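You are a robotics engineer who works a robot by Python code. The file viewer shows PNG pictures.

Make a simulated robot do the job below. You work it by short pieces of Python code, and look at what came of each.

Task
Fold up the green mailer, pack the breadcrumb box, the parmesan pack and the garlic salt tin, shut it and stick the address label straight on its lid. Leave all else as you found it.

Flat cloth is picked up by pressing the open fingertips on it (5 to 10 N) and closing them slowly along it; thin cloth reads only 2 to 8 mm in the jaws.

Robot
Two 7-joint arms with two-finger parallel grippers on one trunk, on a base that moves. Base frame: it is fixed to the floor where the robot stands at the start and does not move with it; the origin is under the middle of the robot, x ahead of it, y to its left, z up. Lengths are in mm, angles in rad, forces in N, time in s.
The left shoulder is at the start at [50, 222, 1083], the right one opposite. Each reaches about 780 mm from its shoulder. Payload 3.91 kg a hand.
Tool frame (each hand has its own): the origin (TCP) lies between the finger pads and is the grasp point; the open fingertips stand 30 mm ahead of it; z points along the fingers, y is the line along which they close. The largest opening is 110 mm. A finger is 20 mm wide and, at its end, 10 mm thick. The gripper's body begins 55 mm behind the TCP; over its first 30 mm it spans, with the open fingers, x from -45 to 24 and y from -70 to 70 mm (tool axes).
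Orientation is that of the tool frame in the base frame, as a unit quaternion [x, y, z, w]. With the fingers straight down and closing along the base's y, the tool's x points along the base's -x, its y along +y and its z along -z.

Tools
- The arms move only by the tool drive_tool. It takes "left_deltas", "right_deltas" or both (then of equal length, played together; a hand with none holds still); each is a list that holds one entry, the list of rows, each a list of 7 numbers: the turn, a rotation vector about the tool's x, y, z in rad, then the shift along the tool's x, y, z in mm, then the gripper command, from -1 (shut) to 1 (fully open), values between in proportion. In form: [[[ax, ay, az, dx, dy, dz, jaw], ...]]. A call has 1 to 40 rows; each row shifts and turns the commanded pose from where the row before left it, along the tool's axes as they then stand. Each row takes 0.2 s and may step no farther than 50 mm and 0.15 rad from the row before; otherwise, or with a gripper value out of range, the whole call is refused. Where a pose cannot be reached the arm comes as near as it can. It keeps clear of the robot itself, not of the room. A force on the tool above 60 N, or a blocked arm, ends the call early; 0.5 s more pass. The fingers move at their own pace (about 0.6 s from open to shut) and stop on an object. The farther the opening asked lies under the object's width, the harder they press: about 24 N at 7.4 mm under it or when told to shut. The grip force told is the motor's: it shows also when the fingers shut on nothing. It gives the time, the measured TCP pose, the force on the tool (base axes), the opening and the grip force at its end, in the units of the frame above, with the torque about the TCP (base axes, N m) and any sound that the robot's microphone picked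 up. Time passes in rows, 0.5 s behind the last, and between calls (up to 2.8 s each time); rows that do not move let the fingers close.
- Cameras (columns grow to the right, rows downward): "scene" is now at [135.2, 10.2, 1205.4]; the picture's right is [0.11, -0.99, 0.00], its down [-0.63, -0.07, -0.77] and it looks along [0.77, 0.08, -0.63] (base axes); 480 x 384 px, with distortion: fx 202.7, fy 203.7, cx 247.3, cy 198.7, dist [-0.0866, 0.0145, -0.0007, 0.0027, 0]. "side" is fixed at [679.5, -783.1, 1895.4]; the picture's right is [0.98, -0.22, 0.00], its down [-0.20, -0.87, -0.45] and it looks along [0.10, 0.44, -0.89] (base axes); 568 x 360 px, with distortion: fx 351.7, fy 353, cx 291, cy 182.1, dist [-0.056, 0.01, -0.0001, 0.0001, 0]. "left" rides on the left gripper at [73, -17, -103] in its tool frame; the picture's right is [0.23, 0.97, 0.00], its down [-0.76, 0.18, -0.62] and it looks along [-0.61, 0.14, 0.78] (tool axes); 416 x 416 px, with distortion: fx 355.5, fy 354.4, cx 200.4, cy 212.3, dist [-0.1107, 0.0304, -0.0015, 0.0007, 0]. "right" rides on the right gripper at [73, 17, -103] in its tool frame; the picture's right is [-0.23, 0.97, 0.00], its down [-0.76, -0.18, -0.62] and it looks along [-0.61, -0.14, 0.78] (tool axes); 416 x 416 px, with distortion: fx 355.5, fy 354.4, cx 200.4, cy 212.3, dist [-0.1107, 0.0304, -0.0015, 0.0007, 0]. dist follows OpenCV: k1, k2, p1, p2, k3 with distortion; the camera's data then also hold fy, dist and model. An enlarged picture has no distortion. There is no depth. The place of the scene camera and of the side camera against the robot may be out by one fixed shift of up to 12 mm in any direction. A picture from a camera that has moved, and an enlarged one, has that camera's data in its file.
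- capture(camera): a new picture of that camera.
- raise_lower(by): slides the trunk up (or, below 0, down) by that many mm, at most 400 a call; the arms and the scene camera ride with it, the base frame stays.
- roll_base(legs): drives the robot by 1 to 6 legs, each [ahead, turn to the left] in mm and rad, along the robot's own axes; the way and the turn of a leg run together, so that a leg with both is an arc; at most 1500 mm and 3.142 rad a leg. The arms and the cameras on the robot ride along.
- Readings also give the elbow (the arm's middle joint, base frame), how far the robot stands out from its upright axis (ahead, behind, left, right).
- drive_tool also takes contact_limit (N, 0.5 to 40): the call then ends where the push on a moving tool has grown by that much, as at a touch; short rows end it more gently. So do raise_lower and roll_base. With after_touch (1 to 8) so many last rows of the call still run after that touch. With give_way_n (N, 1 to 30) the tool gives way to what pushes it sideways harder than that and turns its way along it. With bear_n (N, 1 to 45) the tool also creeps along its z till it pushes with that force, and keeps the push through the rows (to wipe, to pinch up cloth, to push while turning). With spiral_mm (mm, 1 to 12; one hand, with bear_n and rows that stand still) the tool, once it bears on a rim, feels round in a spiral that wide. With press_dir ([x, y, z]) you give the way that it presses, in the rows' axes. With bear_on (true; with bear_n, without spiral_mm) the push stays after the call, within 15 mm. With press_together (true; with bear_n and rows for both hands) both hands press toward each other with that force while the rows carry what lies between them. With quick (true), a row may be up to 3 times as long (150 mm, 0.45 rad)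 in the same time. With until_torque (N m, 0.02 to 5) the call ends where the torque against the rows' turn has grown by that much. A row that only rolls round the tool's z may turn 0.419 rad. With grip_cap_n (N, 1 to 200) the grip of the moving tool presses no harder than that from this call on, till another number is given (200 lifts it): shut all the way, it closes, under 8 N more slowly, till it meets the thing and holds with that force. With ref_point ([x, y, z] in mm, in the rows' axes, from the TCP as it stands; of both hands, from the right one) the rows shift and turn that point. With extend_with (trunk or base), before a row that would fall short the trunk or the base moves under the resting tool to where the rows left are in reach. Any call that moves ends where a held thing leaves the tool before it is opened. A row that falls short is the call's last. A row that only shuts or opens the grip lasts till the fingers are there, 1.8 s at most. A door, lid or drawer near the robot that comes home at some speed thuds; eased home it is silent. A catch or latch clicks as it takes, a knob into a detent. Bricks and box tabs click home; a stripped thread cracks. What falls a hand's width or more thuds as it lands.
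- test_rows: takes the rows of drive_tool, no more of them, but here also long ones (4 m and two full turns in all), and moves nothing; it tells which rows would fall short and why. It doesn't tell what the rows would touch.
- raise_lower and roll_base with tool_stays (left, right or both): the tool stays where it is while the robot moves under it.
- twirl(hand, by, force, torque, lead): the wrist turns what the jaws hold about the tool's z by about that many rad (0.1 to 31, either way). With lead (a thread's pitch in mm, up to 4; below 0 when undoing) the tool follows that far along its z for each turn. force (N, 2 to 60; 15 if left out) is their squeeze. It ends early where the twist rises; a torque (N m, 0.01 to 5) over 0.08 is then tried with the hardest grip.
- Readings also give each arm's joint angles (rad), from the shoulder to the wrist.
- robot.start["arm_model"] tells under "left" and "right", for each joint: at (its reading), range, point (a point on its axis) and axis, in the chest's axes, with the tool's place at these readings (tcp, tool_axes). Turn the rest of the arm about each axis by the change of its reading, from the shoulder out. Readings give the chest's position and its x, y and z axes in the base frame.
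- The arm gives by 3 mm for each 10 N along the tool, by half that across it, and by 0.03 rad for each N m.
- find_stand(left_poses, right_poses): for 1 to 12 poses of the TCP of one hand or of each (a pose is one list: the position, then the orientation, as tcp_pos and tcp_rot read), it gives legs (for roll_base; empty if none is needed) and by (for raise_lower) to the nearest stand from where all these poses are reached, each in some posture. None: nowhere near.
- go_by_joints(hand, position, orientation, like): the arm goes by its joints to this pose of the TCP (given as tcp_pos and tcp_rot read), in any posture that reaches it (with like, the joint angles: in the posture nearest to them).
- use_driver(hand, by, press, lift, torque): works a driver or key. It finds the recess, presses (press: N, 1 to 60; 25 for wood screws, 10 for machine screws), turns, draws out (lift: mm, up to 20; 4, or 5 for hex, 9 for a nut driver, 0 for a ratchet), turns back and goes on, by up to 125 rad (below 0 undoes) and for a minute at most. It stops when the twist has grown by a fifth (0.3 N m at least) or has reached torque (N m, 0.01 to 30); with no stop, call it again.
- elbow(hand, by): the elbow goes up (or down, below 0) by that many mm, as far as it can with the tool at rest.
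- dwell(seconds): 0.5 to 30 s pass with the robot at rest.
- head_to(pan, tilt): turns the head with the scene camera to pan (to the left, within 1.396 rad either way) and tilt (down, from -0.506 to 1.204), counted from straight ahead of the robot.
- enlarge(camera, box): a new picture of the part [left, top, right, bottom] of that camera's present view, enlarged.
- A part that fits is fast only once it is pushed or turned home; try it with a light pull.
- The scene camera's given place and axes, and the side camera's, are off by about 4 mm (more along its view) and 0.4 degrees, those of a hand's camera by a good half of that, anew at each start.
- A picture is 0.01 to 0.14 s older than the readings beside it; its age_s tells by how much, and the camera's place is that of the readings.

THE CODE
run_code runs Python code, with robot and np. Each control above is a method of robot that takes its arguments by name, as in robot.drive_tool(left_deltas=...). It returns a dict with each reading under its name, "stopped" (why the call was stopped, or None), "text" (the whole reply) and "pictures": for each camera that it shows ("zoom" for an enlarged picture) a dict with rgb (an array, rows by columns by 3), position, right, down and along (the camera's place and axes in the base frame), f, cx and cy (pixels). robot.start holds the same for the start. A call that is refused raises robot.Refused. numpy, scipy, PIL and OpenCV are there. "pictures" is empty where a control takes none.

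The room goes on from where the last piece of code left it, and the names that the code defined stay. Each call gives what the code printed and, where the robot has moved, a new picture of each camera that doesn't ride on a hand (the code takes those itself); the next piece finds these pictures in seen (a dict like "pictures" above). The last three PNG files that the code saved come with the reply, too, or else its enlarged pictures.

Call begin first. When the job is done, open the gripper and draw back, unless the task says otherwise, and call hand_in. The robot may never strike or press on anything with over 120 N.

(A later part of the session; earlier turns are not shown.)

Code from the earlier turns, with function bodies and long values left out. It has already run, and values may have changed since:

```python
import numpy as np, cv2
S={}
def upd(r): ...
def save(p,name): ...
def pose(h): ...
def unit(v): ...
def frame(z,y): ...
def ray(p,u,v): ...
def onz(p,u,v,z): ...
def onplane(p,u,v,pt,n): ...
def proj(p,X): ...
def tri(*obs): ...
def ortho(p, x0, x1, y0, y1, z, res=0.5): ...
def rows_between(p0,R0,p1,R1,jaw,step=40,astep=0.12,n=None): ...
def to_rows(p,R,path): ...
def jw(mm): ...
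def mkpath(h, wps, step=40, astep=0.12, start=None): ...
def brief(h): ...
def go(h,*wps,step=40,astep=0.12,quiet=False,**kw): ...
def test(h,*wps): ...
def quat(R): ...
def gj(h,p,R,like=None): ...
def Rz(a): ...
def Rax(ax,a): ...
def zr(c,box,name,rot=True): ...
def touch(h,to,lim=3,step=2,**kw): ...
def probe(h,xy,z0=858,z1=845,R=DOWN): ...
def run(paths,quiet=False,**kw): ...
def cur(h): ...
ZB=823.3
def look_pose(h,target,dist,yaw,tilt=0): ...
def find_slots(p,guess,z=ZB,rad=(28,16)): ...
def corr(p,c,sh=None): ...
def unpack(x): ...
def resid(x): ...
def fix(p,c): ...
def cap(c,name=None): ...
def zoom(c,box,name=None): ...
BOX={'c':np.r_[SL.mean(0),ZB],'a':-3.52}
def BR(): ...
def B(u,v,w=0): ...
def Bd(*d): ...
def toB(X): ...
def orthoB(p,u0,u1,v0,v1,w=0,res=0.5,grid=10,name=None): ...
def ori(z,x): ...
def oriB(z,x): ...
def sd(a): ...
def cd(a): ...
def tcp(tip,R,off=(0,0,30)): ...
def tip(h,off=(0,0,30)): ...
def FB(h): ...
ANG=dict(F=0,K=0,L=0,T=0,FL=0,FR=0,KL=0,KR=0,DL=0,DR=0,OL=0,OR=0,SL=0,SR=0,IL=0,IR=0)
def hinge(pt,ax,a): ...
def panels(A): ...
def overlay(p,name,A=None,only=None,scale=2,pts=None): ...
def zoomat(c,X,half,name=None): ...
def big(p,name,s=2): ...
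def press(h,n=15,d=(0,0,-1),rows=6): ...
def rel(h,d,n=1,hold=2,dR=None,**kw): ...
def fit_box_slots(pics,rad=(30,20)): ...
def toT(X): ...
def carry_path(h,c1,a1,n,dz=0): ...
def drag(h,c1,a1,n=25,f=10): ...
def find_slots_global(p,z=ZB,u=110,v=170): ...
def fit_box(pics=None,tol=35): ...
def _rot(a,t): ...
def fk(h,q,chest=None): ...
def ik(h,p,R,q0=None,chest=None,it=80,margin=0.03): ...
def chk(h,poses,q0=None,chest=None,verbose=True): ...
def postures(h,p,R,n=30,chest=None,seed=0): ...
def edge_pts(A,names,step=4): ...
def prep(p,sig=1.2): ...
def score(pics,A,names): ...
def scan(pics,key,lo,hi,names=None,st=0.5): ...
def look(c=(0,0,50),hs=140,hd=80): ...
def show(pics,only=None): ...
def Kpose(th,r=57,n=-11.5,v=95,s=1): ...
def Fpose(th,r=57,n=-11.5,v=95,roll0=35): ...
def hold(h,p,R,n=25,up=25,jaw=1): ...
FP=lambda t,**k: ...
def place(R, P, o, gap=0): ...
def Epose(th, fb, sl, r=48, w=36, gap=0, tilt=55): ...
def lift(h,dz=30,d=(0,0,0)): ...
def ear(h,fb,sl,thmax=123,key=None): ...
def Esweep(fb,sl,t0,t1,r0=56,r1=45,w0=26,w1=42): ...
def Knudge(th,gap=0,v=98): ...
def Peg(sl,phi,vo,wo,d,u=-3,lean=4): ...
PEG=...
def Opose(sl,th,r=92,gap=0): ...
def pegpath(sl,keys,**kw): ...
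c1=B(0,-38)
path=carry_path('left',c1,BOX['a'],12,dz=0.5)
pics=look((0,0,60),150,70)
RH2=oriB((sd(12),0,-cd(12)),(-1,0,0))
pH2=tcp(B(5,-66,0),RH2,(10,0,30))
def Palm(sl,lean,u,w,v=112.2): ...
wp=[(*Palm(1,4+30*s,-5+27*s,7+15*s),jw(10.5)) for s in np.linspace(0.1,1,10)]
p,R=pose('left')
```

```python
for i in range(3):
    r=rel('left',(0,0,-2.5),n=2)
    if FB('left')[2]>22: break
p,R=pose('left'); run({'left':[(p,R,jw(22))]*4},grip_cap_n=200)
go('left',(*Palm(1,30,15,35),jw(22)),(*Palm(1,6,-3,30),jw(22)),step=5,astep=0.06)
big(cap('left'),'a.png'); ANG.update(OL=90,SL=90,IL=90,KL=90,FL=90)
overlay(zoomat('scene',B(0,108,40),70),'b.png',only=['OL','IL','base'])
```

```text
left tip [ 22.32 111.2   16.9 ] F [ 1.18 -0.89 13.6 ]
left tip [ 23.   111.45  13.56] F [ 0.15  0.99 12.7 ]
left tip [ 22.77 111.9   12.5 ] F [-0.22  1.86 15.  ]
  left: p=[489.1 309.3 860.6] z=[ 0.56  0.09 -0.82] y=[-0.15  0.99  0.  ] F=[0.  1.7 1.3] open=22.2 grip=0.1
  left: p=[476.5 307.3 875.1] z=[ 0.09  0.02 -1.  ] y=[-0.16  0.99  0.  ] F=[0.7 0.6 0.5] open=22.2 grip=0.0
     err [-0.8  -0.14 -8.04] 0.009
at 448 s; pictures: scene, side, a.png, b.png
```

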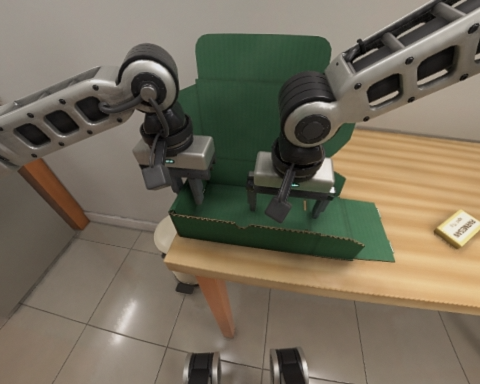

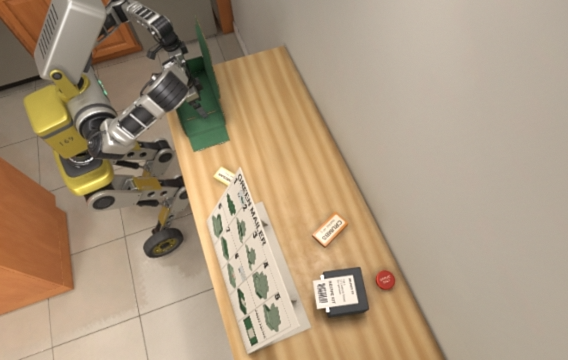

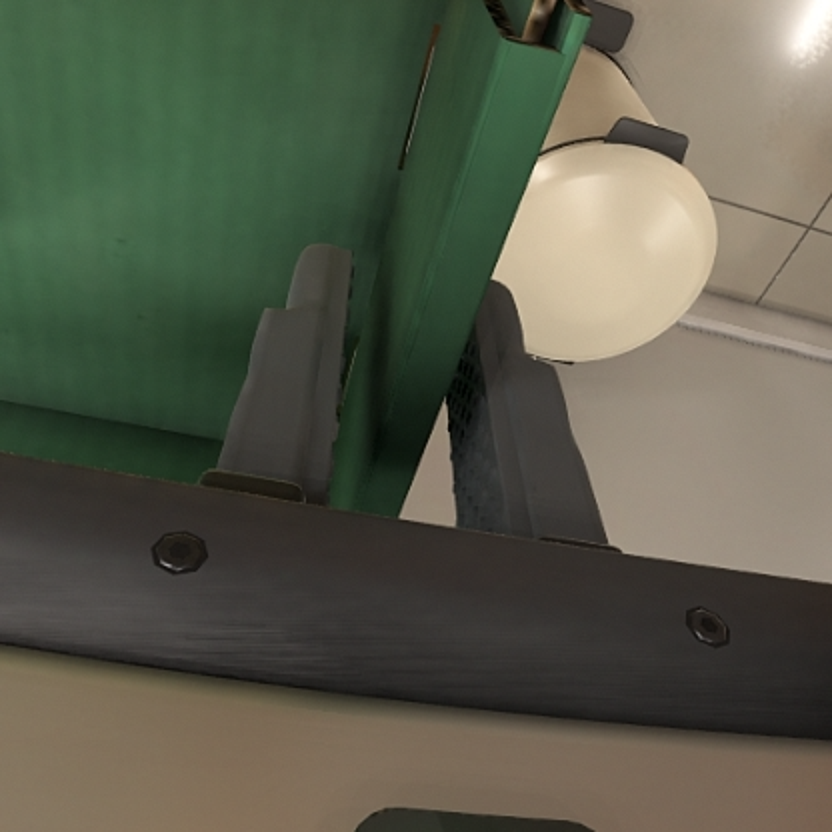

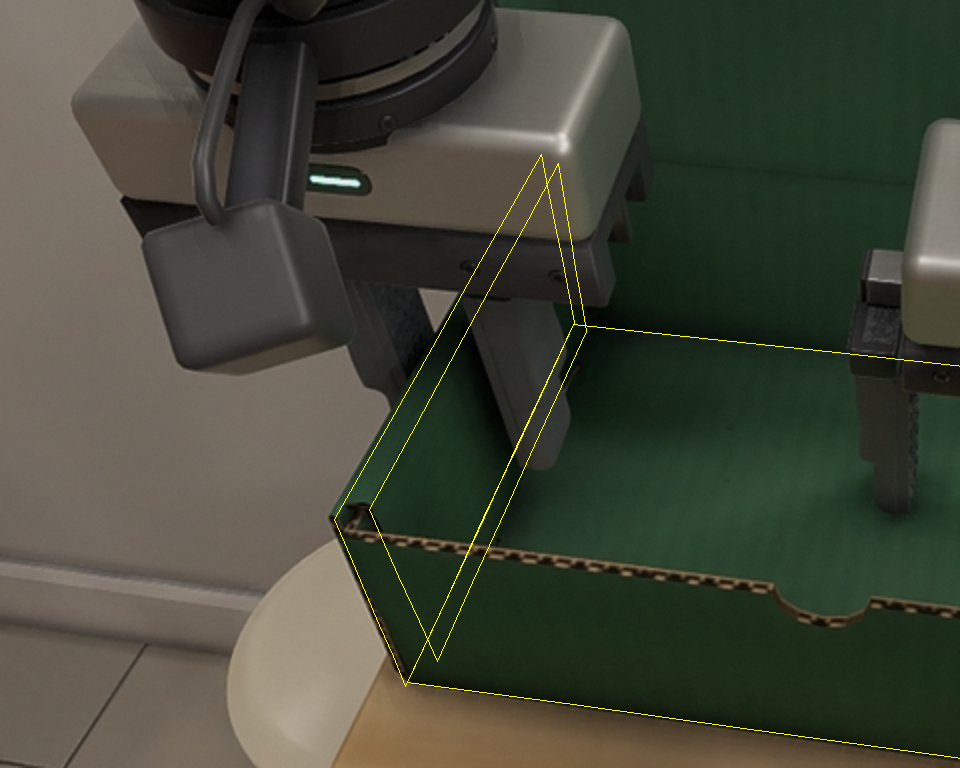

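```python
go('left',(*Palm(1,8,-5,95),jw(22)),step=15,quiet=True)
lift('right',25); p,R=pose('right'); go('right',(p+[0,0,70],R),(p+Bd(-30,-120,90),R,-1),step=20,quiet=True)
cp=np.array(S['chest position']); cR=np.array(S['chest axes']).T; print(cp,S['right_joint angles'])
pathR=[Epose(0,-1,-1,gap=12)]+[Epose(t,-1,-1) for t in (60,123)]+[Epose(0,1,-1,gap=12)]+[Epose(t,1,-1) for t in (60,123)]+[Opose(-1,t) for t in (30,60,90)]+[Peg(-1,*k)[:2] for k in PEG[::2]]
for da,dz in ((0,0),(-15,50)):
    print(da,dz); chk('right',pathR,chest=(cp+[0,0,dz],Rz(da)@cR))
postures('right',*Epose(60,1,-1))
```

```text
[ 131.8   80.6 1017. ] [2.539, 0.946, -2.103, 2.321, 1.951, -1.415, 1.426]
0 0
[ 2.56  2.1  -2.53  2.48  1.89 -1.11  2.45] err 40.5 0.085 elbow [ 291. -378.  891.] wrist [ 472. -169.  974.]
[ 2.43  1.68 -2.54  2.43  2.01 -0.74  2.42] err 0.0 0.001 elbow [ 362. -388.  991.] wrist [ 495. -132.  986.]
[ 2.27  1.29 -2.47  2.35  2.28 -0.47  2.24] err 0.0 0.000 elbow [ 435. -344. 1066.] wrist [517. -79. 985.]
[ 2.01  1.16 -2.24  1.72  2.72 -0.92  1.68] err 0.0 0.000 elbow [ 469. -314. 1063.] wrist [ 668. -120.  985.]
[ 2.22  1.37 -2.4   2.12  2.42 -0.66  2.05] err 0.1 0.000 elbow [ 422. -356. 1049.] wrist [ 576. -121.  985.]
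[ 2.32  1.29 -2.54  2.33  1.75 -0.29  2.97] err 25.0 0.119 elbow [ 432. -346. 1069.] wrist [523. -85. 983.]
[ 2.21  1.82 -2.54  2.07  2.83 -0.97  1.39] err 20.1 0.056 elbow [ 324. -396.  967.] wrist [ 547. -227.  898.]
[ 2.2   1.64 -2.37  2.15  2.71 -0.83  1.69] err 0.2 0.001 elbow [ 365. -387. 1001.] wrist [ 559. -176.  963.]
[ 2.26  1.42 -2.27  2.24  2.45 -0.71  2.14] err 0.0 0.000 elbow [ 411. -364. 1044.] wrist [ 549. -111. 1024.]
[ 2.3   1.78 -2.21  2.21  2.25 -1.07  0.58] err 0.1 0.000 elbow [ 338. -394.  978.] wrist [ 544. -196. 1019.]
[ 2.3   1.52 -2.28  2.3   2.22 -0.76  0.74] err 0.0 0.000 elbow [ 392. -375. 1028.] wrist [ 532. -123. 1026.]
[ 2.26  1.32 -2.31  2.32  2.2  -0.55  0.84] err 0.1 0.000 elbow [ 430. -348. 1064.] wrist [ 525.  -79. 1021.]
[ 2.41  1.01 -2.34  2.29  2.03 -0.7   1.22] err 0.0 0.000 elbow [ 460. -295. 1134.] wrist [ 516.  -21. 1063.]
[ 2.44  0.69 -2.33  2.21  2.03 -0.86  1.38] err 0.0 0.000 elbow [ 474. -218. 1191.] wrist [ 506.   45. 1076.]
[ 2.43  0.54 -2.34  2.16  2.04 -0.94  1.43] err 0.0 0.000 elbow [ 478. -176. 1206.] wrist [ 501.   77. 1068.]
-15 50
[ 2.03  1.27 -2.47  2.47  1.95 -0.3   2.37] err 0.0 0.000 elbow [ 327. -405. 1097.] wrist [ 419. -156.  985.]
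[ 1.81  1.09 -2.16  2.2   2.34 -0.44  2.04] err 0.1 0.000 elbow [ 381. -374. 1092.] wrist [ 495. -132.  985.]
[ 1.75  0.88 -2.08  2.09  2.4  -0.44  2.02] err 0.1 0.000 elbow [ 427. -332. 1093.] wrist [517. -79. 986.]
[ 1.56  0.74 -1.82  1.41  2.61 -1.    1.65] err 0.0 0.000 elbow [ 453. -299. 1059.] wrist [ 668. -120.  985.]
[ 1.65  0.94 -1.94  1.86  2.48 -0.64  1.9 ] err 0.1 0.000 elbow [ 417. -344. 1074.] wrist [ 576. -121.  985.]
[ 2.11  0.58 -2.54  2.2   2.56  0.24  2.35] err 0.1 0.000 elbow [ 445. -265. 1185.] wrist [485. -60. 985.]
[ 0.8   1.1  -1.21  1.7   2.83 -1.02  1.29] err 0.0 0.000 elbow [ 343. -379.  966.] wrist [ 565. -217.  878.]
[ 1.06  1.12 -1.3   1.9   2.57 -0.86  1.69] err 0.0 0.000 elbow [ 359. -381. 1000.] wrist [ 559. -176.  963.]
[ 1.34  1.   -1.44  2.01  2.23 -0.79  2.16] err 0.0 0.000 elbow [ 399. -358. 1029.] wrist [ 549. -111. 1024.]
[ 1.09  1.23 -1.18  2.01  2.2  -0.97  0.47] err 0.0 0.000 elbow [ 338. -398. 1020.] wrist [ 544. -196. 1019.]
[ 1.17  1.05 -1.24  2.08  1.99 -0.86  0.76] err 0.1 0.000 elbow [ 381. -368. 1009.] wrist [ 532. -123. 1026.]
[ 1.2   0.93 -1.31  2.09  1.85 -0.79  0.92] err 0.0 0.000 elbow [ 409. -342. 1002.] wrist [ 525.  -79. 1021.]
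[ 1.44  0.75 -1.43  2.07  1.64 -1.06  1.25] err 0.0 0.000 elbow [ 451. -301. 1039.] wrist [ 516.  -21. 1063.]
[ 1.58  0.53 -1.55  1.99  1.56 -1.32  1.42] err 0.0 0.000 elbow [ 482. -242. 1070.] wrist [ 506.   45. 1076.]
[ 1.62  0.42 -1.61  1.94  1.54 -1.44  1.46] err 0.0 0.000 elbow [ 492. -211. 1079.] wrist [ 501.   77. 1068.]
[ 0.33  0.39  0.24  2.12 -1.7   1.89 -0.65] elbow [ 400. -181.  765.]
[ 0.31  0.47  0.2   2.12  1.49 -1.81  2.5 ] elbow [ 400. -204.  773.]
[ 2.29  1.35 -2.49  2.12 -0.69  0.65 -1.12] elbow [ 423. -355. 1056.]
[ 2.28 -0.27  2.47  2.12 -1.59 -1.62  0.33] elbow [ 450.   34. 1194.]
[-0.49  2.48 -0.11  2.12 -2.39 -0.67  0.77] elbow [ 442. -237. 1214.]
[ 0.51  1.31 -0.5   2.12 -1.13  0.95 -0.79] elbow [ 412. -355.  950.]
[ 2.27 -0.27  2.46  2.12  1.56  1.64 -2.81] elbow [ 450.   37. 1192.]
[ 0.28  1.04 -0.12  2.12  1.81 -1.23  2.46] elbow [ 406. -326.  875.]
[-0.57  1.95  0.29  2.12  2.78 -0.55  1.74] elbow [ 428. -339. 1103.]
[ 1.79  1.42 -1.92  2.12 -0.85  0.73 -0.99] elbow [ 419. -360. 1024.]
[ 2.07  1.4  -2.22  2.12  2.36 -0.69  2.09] elbow [ 421. -358. 1038.]
at 453 s; pictures: scene, side
```

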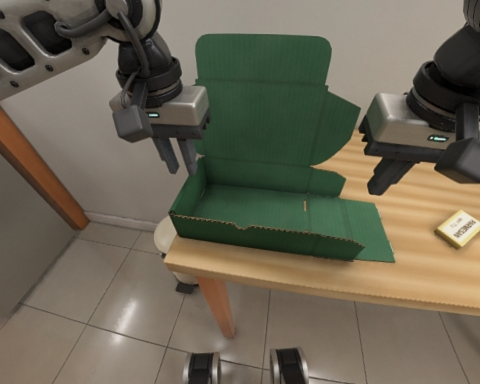

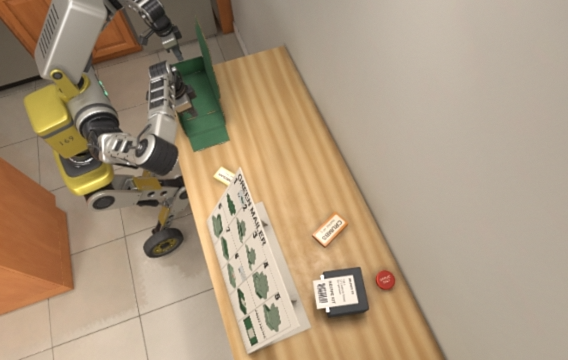

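```python
r=upd(robot.raise_lower(by=50,tool_stays='both')); print(r['text'][-40:])
r=upd(robot.roll_base(legs=[[0,-0.27]],tool_stays='both')); print(r['text'][-40:],S['robot x, y, heading'],S['chest position'])
upd(robot.head_to(pan=0.1,tilt=0.82))
def fit_box2(pics,names=('base',)):
    # refine box pose and nothing else from model edges
    from scipy.optimize import minimize
    c0=BOX['c'].copy(); a0=BOX['a']
    def f(x):
        BOX['c']=c0+[x[0],x[1],0]; BOX['a']=a0+x[2]*0.4; return -score(pics,ANG,names)
    s=minimize(f,[0,0,0],method='Nelder-Mead',options=dict(initial_simplex=np.r_[np.zeros((1,3)),np.eye(3)*1.5],xatol=0.05,fatol=1e-4)); f(s.x); print('box',BOX['c'],BOX['a'],-s.fun)
fit_box()
RH2=oriB((sd(12),0,-cd(12)),(-1,0,0)); pH2=tcp(B(5,28,0),RH2,(10,0,30))
go('left',(pH2+[0,0,100],RH2,1),step=20,quiet=True)
hold('left',pH2,RH2,20)
pics=look((0,0,60),150,70); scan(pics,'K',75,100,['DL','DR','T']); scan(pics,'F',80,100,['F','FR']); show(pics)
```

```text
0, 1.0]]
head pan, tilt: [-0.051, 0.799]
0, 1.0]]
head pan, tilt: [-0.051, 0.799] [128.6, 79.0, 0.096] [131.9, 79.8, 1066.6]
too few [[555.9   96.15]
 [556.23  96.11]]
  >> stopped in row 8 (left hand): the force on the tool changed by as much as was asked; the commanded pose now lies on the row's line, as far along as the tool got
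  left: p=[504.1 227.6 854.5] z=[ 0.21  0.03 -0.98] y=[-0.15  0.99  0.  ] F=[-1.2  2.  19.2] open=109.6 grip=0.0
  torque [0.12, 0.17, 0.0] tip [14.47 29.22  1.9 ]
K = 86.5 score 0.334 next 0.132 at 93.0
F = 86.0 score 0.437 next 0.277 at 92.5
at 466 s; pictures: scene, side, a.png, b.png
```

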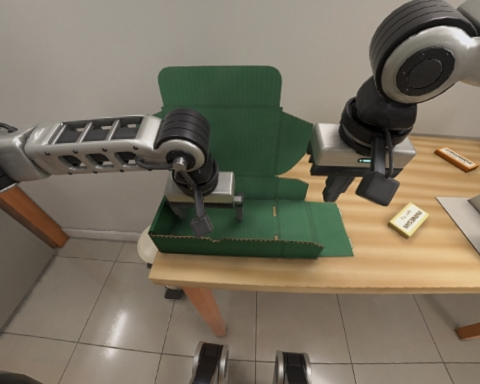

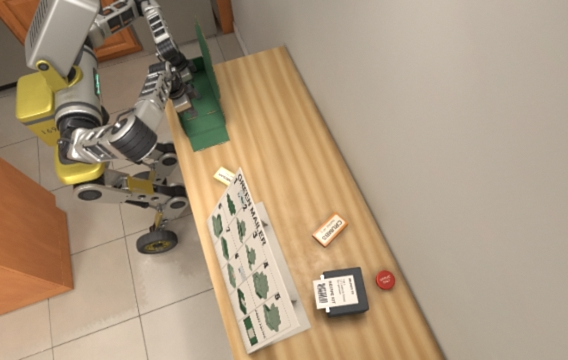

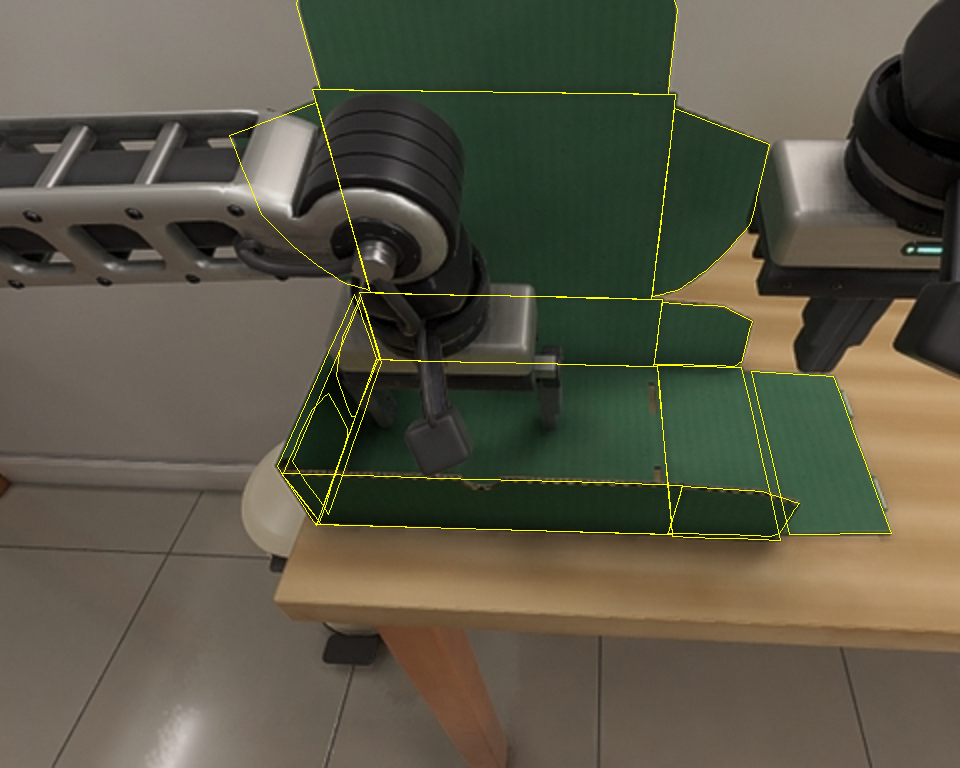

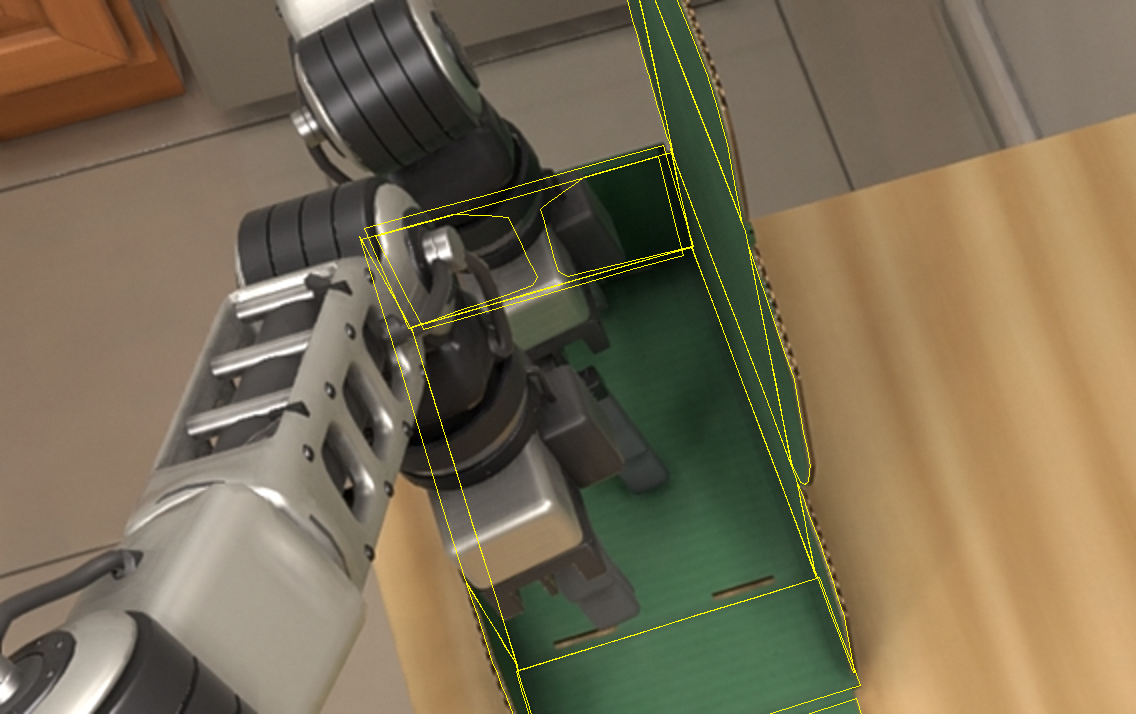

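```python
def ear(h,fb,sl,thmax,key,pre=()):
    p,R=Epose(0,fb,sl,gap=12,r=52,w=32)
    pre=list(pre)+[(p+Bd(0,sl*35,15),R),(p,R)]
    sw=Esweep(fb,sl,0,thmax,r0=52,r1=47,w0=32,w1=40)
    r=test(h,*pre,*sw[::3])
    if 'every row' not in r['text']: return
    go(h,*pre,step=18,astep=0.08); print(tip(h))
    r=go(h,*sw,(None,None,None,4),step=5,astep=0.05,contact_limit=8); print(tip(h),FB(h))
    pics=look((fb*20,sl*80,40),100,50); overlay(pics[0],'c.png')
    if r['stopped']: show(pics); return
    go(h,*[Epose(t,fb,sl,r=47,w=40) for t in (105,90,75,65)],step=6,astep=0.05,quiet=True)
    p,R=pose(h); go(h,(p+Bd(0,sl*60,15),R),step=15,quiet=True)
    pics=look((fb*20,sl*80,40),100,50); scan(pics,key,60,120); show(pics)
Rm=oriB((0,0.5,-1),(-0.7,0.7,0))
ear('right',-1,-1,124,'FR',pre=[(B(-70,-230,130),Rm)])
```

```text
13 rows: every row is in reach
  right: p=[429.1  -4.3 871.4] z=[ 0.05  0.82 -0.58] y=[ 1.   -0.06  0.  ] F=[-0.8  0.   0.4] open=0.0 grip=18.3
[ -96.73 -164.37   30.84]
  right: p=[490.6  73.4 882.9] z=[-0.13  0.81 -0.58] y=[0.99 0.16 0.  ] F=[ 0.5 -0.8 -1.2] open=0.0 grip=19.1
     err [-0.88 -1.12  2.39] 0.006
[-29.21 -96.54  42.35] [ 0.37 -0.87 -1.2 ]
FR = 79.5 score 0.606 next 0.458 at 86.0
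at 484 s; pictures: scene, side, c.png, a.png, b.png
```

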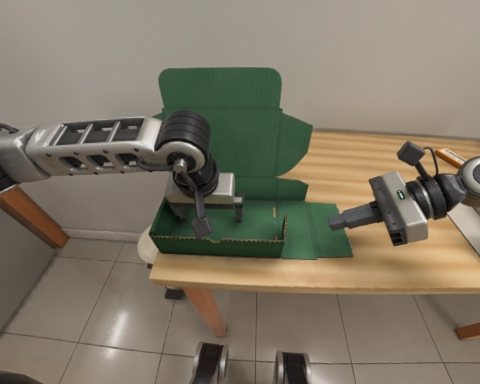

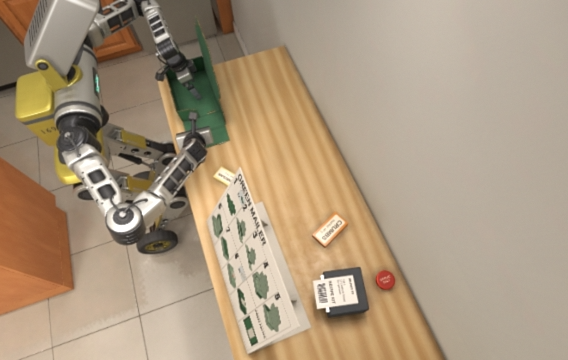

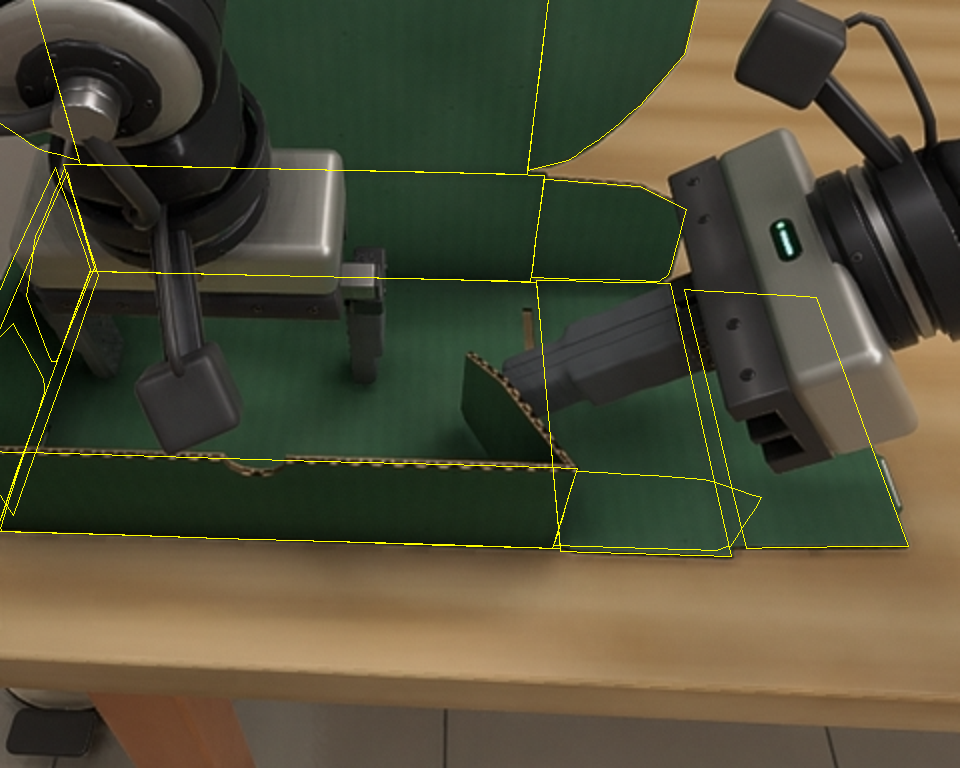

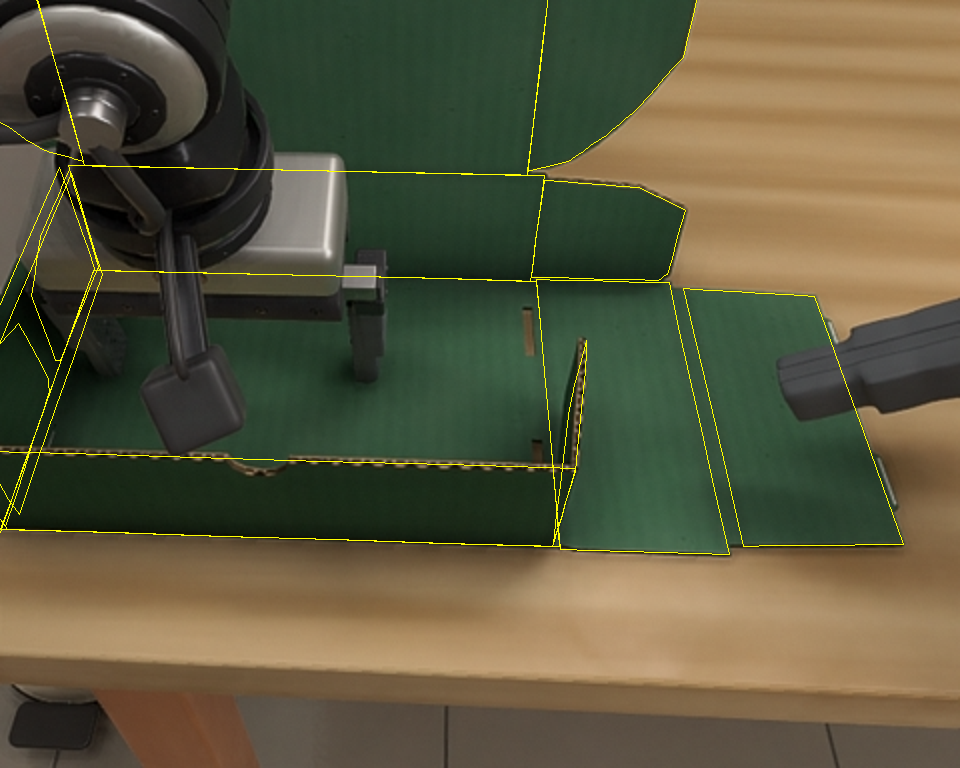

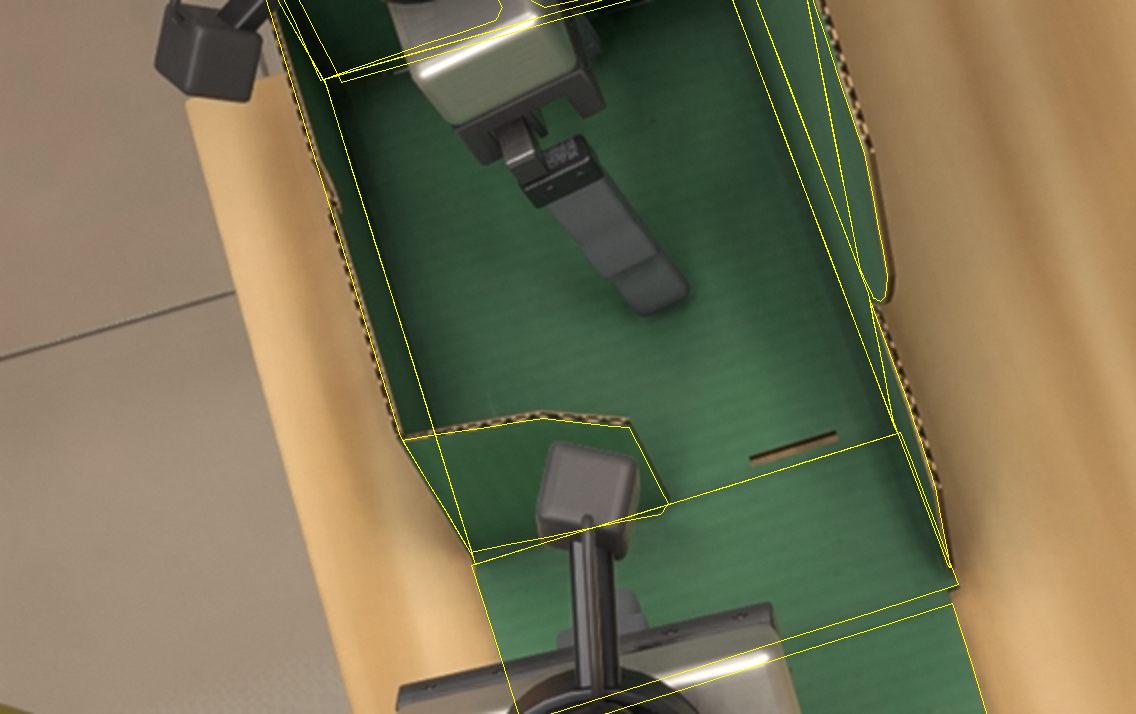

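```python
p,R=pose('right')
ear('right',1,-1,126,'KR',pre=[(B(20,-235,70),R)])
```

```text
9 rows: every row is in reach
  right: p=[629.7  28.6 872.7] z=[-0.19  0.79 -0.58] y=[0.97 0.24 0.  ] F=[ 0.5  0.1 -0.4] open=0.0 grip=19.4
[  99.34 -162.39   32.13]
  right: p=[538.2  86.6 880.7] z=[ 0.27  0.78 -0.57] y=[ 0.95 -0.32  0.  ] F=[-0.9 -1.  -1.1] open=0.0 grip=18.9
     err [ 1.17 -2.23  0.19] 0.005
[ 31.39 -93.61  40.26] [-1.04 -0.85 -1.1 ]
KR = 84.0 score 0.565 next 0.402 at 77.5
at 499 s; pictures: scene, side, c.png, a.png, b.png
```

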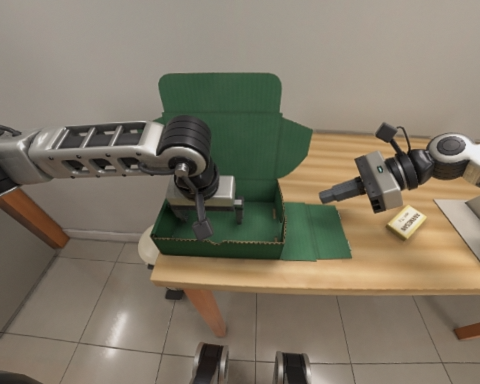

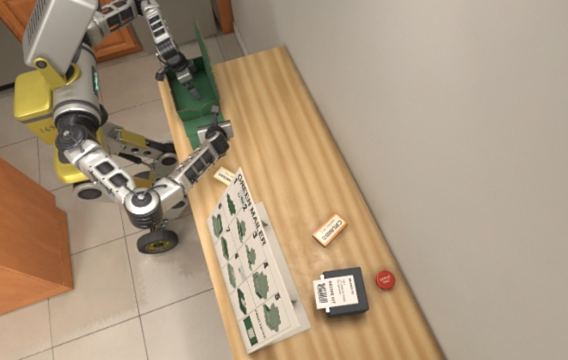

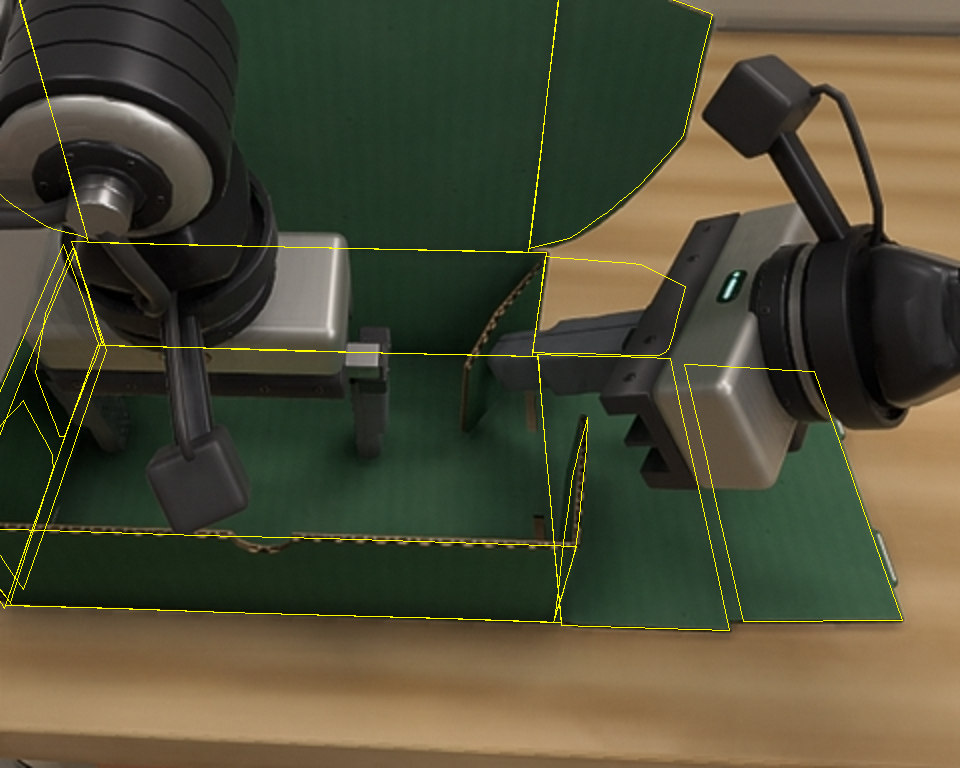

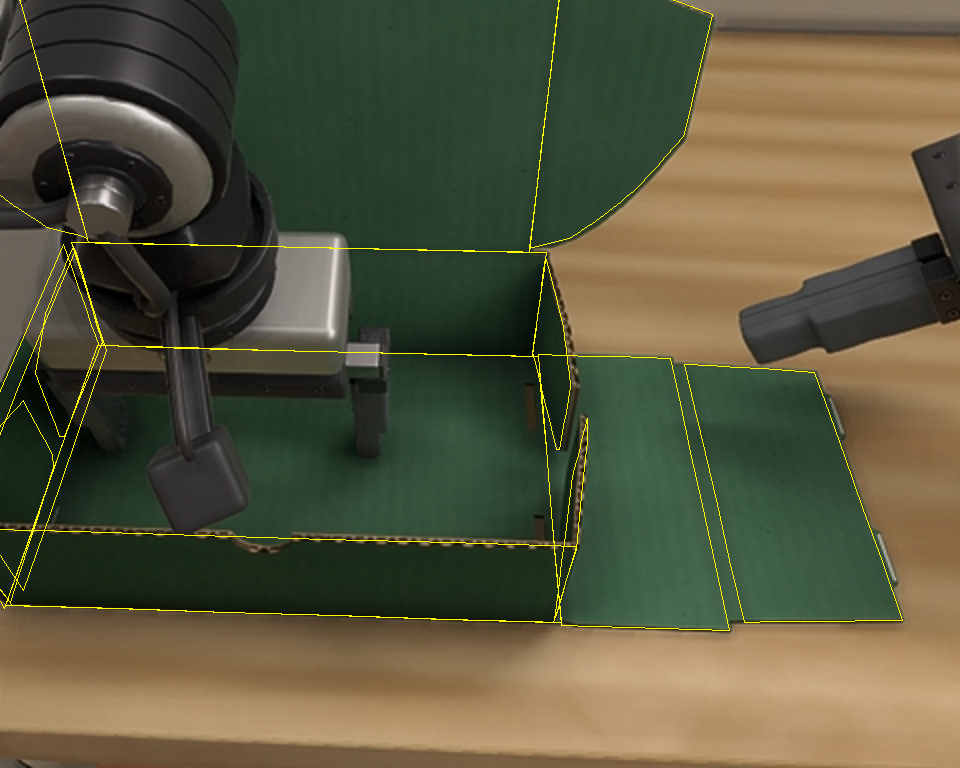

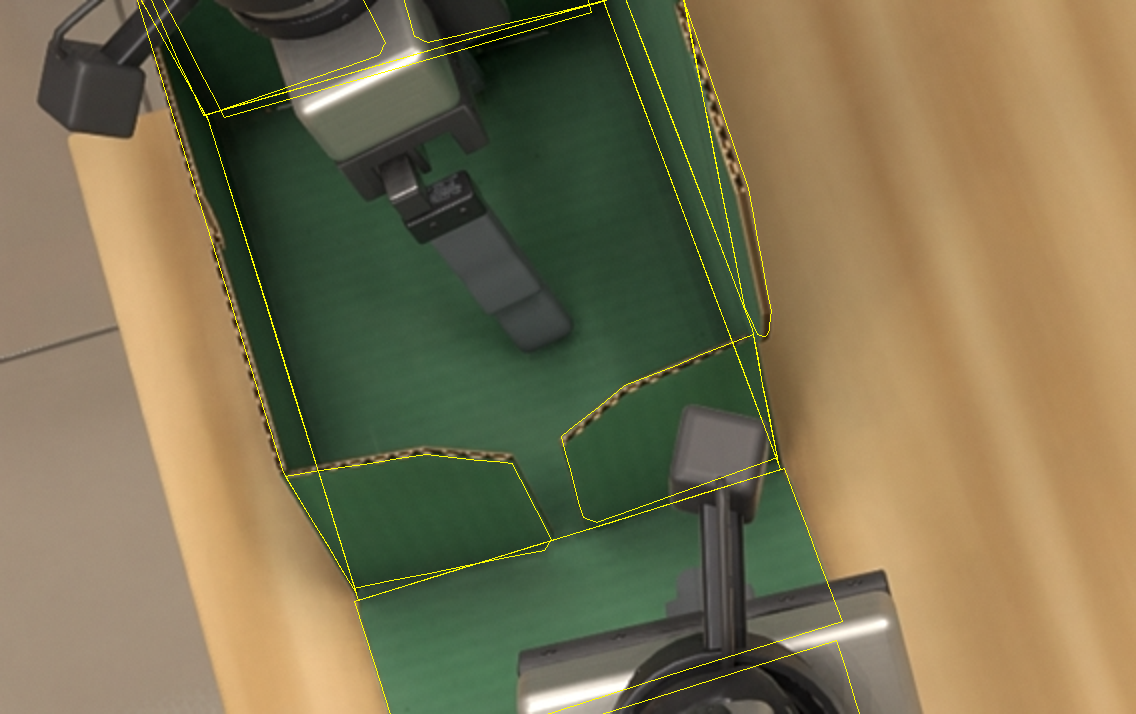

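```python
lift('left',25); p,R=pose('left')
go('left',(p+[0,0,65],R),(*Palm(1,6,3,95),jw(26)),step=15,quiet=True)
go('left',(*Palm(1,6,3,50),jw(26)),step=10,quiet=True); go('left',(*Palm(1,6,3,16),jw(26)),step=6,contact_limit=6)
p,R=pose('left'); run({'left':[(p,R,-1)]*4})
GL=pose('left')
Rr=oriB((0,sd(60),-cd(60)),(0,0,1))
go('right',(tcp(B(0,-285,50),Rr),Rr),(tcp(B(0,-285,20),Rr),Rr),step=15,astep=0.08)
def tiltpose(a):
    Q=Rax(Bd(1,0,0),-a); c=B(0,116.5,-3); return c+Q@(GL[0]-c)+[0,0,min(a,2)*0.5],Q@GL[1]
go('left',*[tiltpose(a) for a in range(1,14)],(None,None,None,2),step=5,astep=0.03); print(S['left_wrist_torque'])
big(cap('right'),'a.png'); big(zoomat('scene',B(0,-80,40),130),'b.png')
```

```text
left: p=[482.1 307.8 868.2] z=[ 0.1   0.02 -0.99] y=[-0.15  0.99  0.  ] F=[0.9 0.1 0.2] open=26.2 grip=0.1
  left: p=[482.  307.8 868.3] z=[ 0.11  0.01 -0.99] y=[-0.15  0.99 -0.  ] F=[-0.7  0.5  0.4] open=9.0 grip=23.9
  right: p=[ 547.1 -110.   860. ] z=[-0.14  0.85 -0.5 ] y=[ 0.99  0.16 -0.  ] F=[ 0.6  0.  -0.8] open=0.0 grip=18.7
  left: p=[482.5 318.3 870.6] z=[ 0.13 -0.2  -0.97] y=[-0.15  0.96 -0.22] F=[-0.1  0.  -1. ] open=9.0 grip=23.5
     err [ 2.19 -0.29  1.48] 0.008
[0.1, 0.06, 0.0]
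at 513 s; pictures: scene, side, a.png, b.png
```

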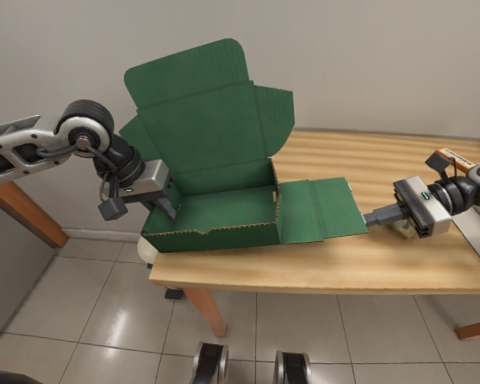

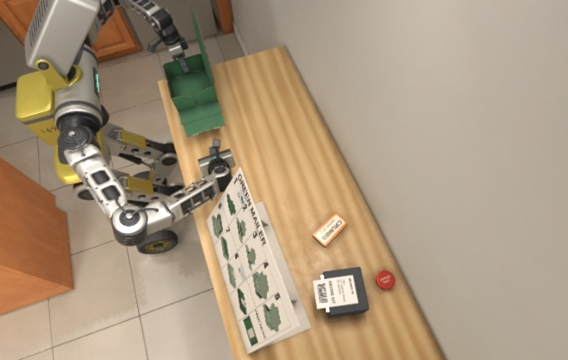

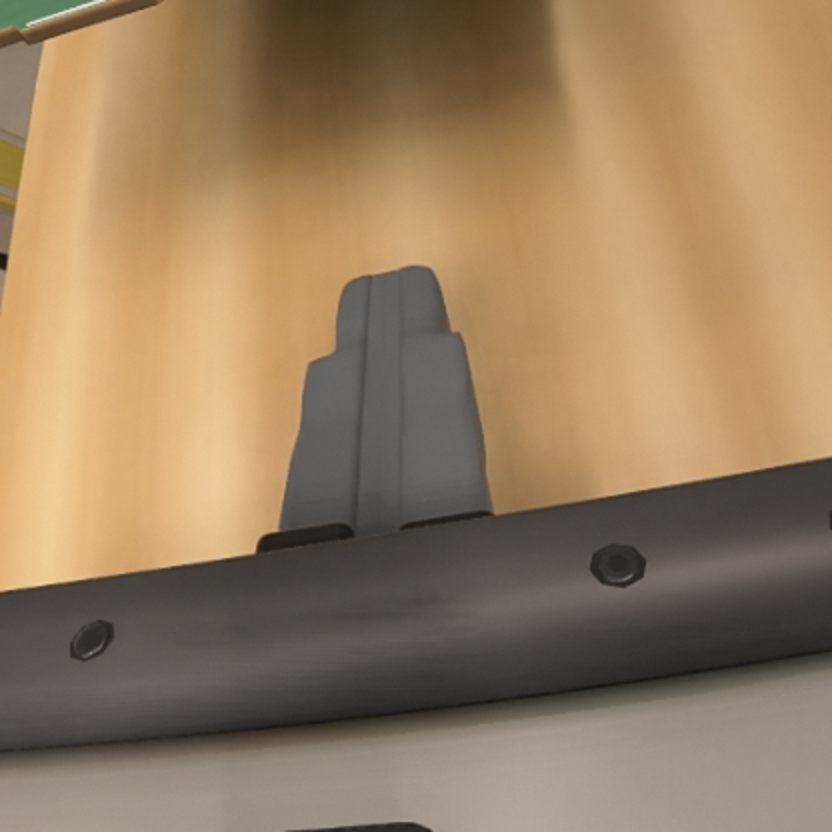

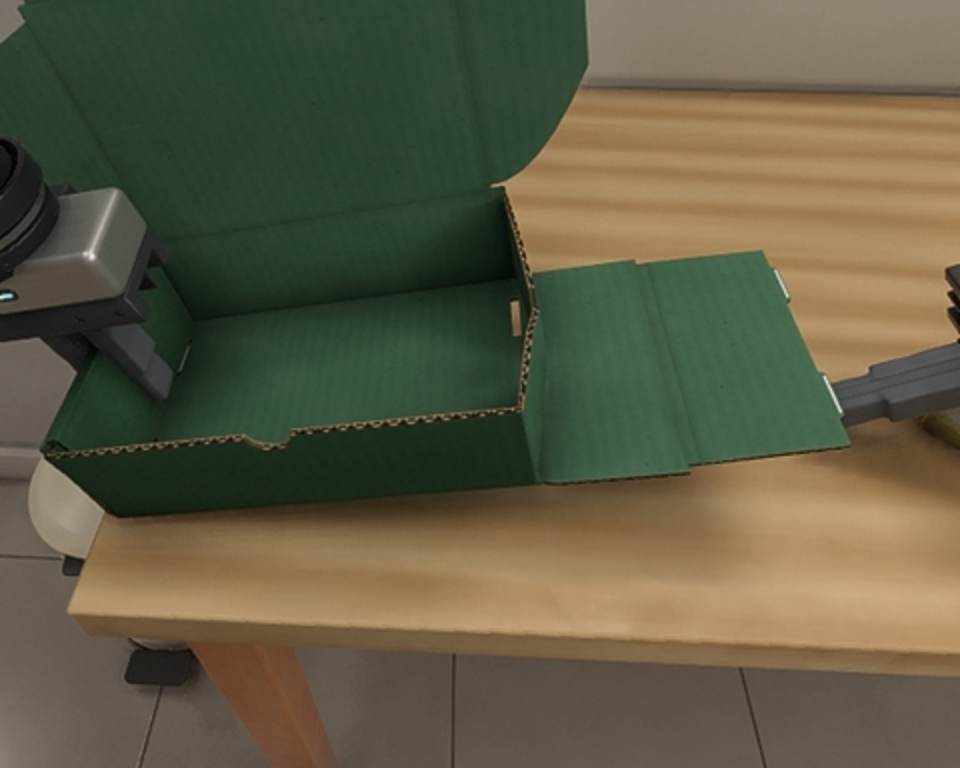

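```python
go('right',(tcp(B(0,-210,24),Rr),Rr),step=8,contact_limit=4)
go('left',*[tiltpose(a) for a in range(12,-1,-1)],(None,None,None,2),step=5,astep=0.03); print(S['left_wrist_torque'],FB('right'))
def Opose(sl,th,r=92,gap=0,tl=None):
    tl=tl or np.interp(th,[0,30,90],[98,85,60])
    R=oriB((0,-sl*sd(tl),-cd(tl)),(0,0,1))
    return place(R,B(0,sl*(115+r*cd(th)),-1.5+r*sd(th)),Bd(0,sl*sd(th),-cd(th)),gap)
ANG['OR']=20; pics=look((0,-120,40),110,55); scan(pics,'OR',5,40,['OR','IR']); overlay(pics[0],'c.png')
r=go('right',*[Opose(-1,t,r=100,tl=62) for t in (25,30,40,50,60,70,80)],(None,None,None,2),step=5,astep=0.05,contact_limit=8); print(tip('right'),FB('right'),FB('left'),S['left_wrist_torque'])
ANG['OR']=78; pics=look((0,-100,60),110,55); scan(pics,'OR',60,95,['OR']); scan(pics,'IR',-10,40); show(pics)
```

```text
right: p=[538.9 -32.6 862.9] z=[-0.14  0.86 -0.5 ] y=[ 0.99  0.15 -0.  ] F=[-0.2 -0.4  0.2] open=0.0 grip=19.1
     err [1.74 3.01 0.6 ] 0.005
  >> heard: click, click
  left: p=[481.2 307.  869.9] z=[ 0.11  0.01 -0.99] y=[-0.15  0.99 -0.  ] F=[ 0.4  0.  -0.4] open=9.0 grip=24.0
[-0.28, -0.03, 0.01] [-0.42  0.57 -1.3 ]
OR = 26.0 score 0.600 next 0.414 at 32.5
  right: p=[525.9  31.5 933.2] z=[-0.14  0.87 -0.47] y=[0.99 0.16 0.01] F=[ 0.1 -0.8 -0.9] open=0.0 grip=18.7
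[  -0.73 -141.46   95.79] [-0.02 -0.81 -0.9 ] [-0.21  1.25 -0.6 ] [-0.09, 0.0, 0.01]
OR = 78.0 score 0.734 next 0.650 at 91.5
IR = 9.0 score 0.611 next 0.345 at 15.5
at 525 s; pictures: scene, side, c.png, a.png, b.png
```

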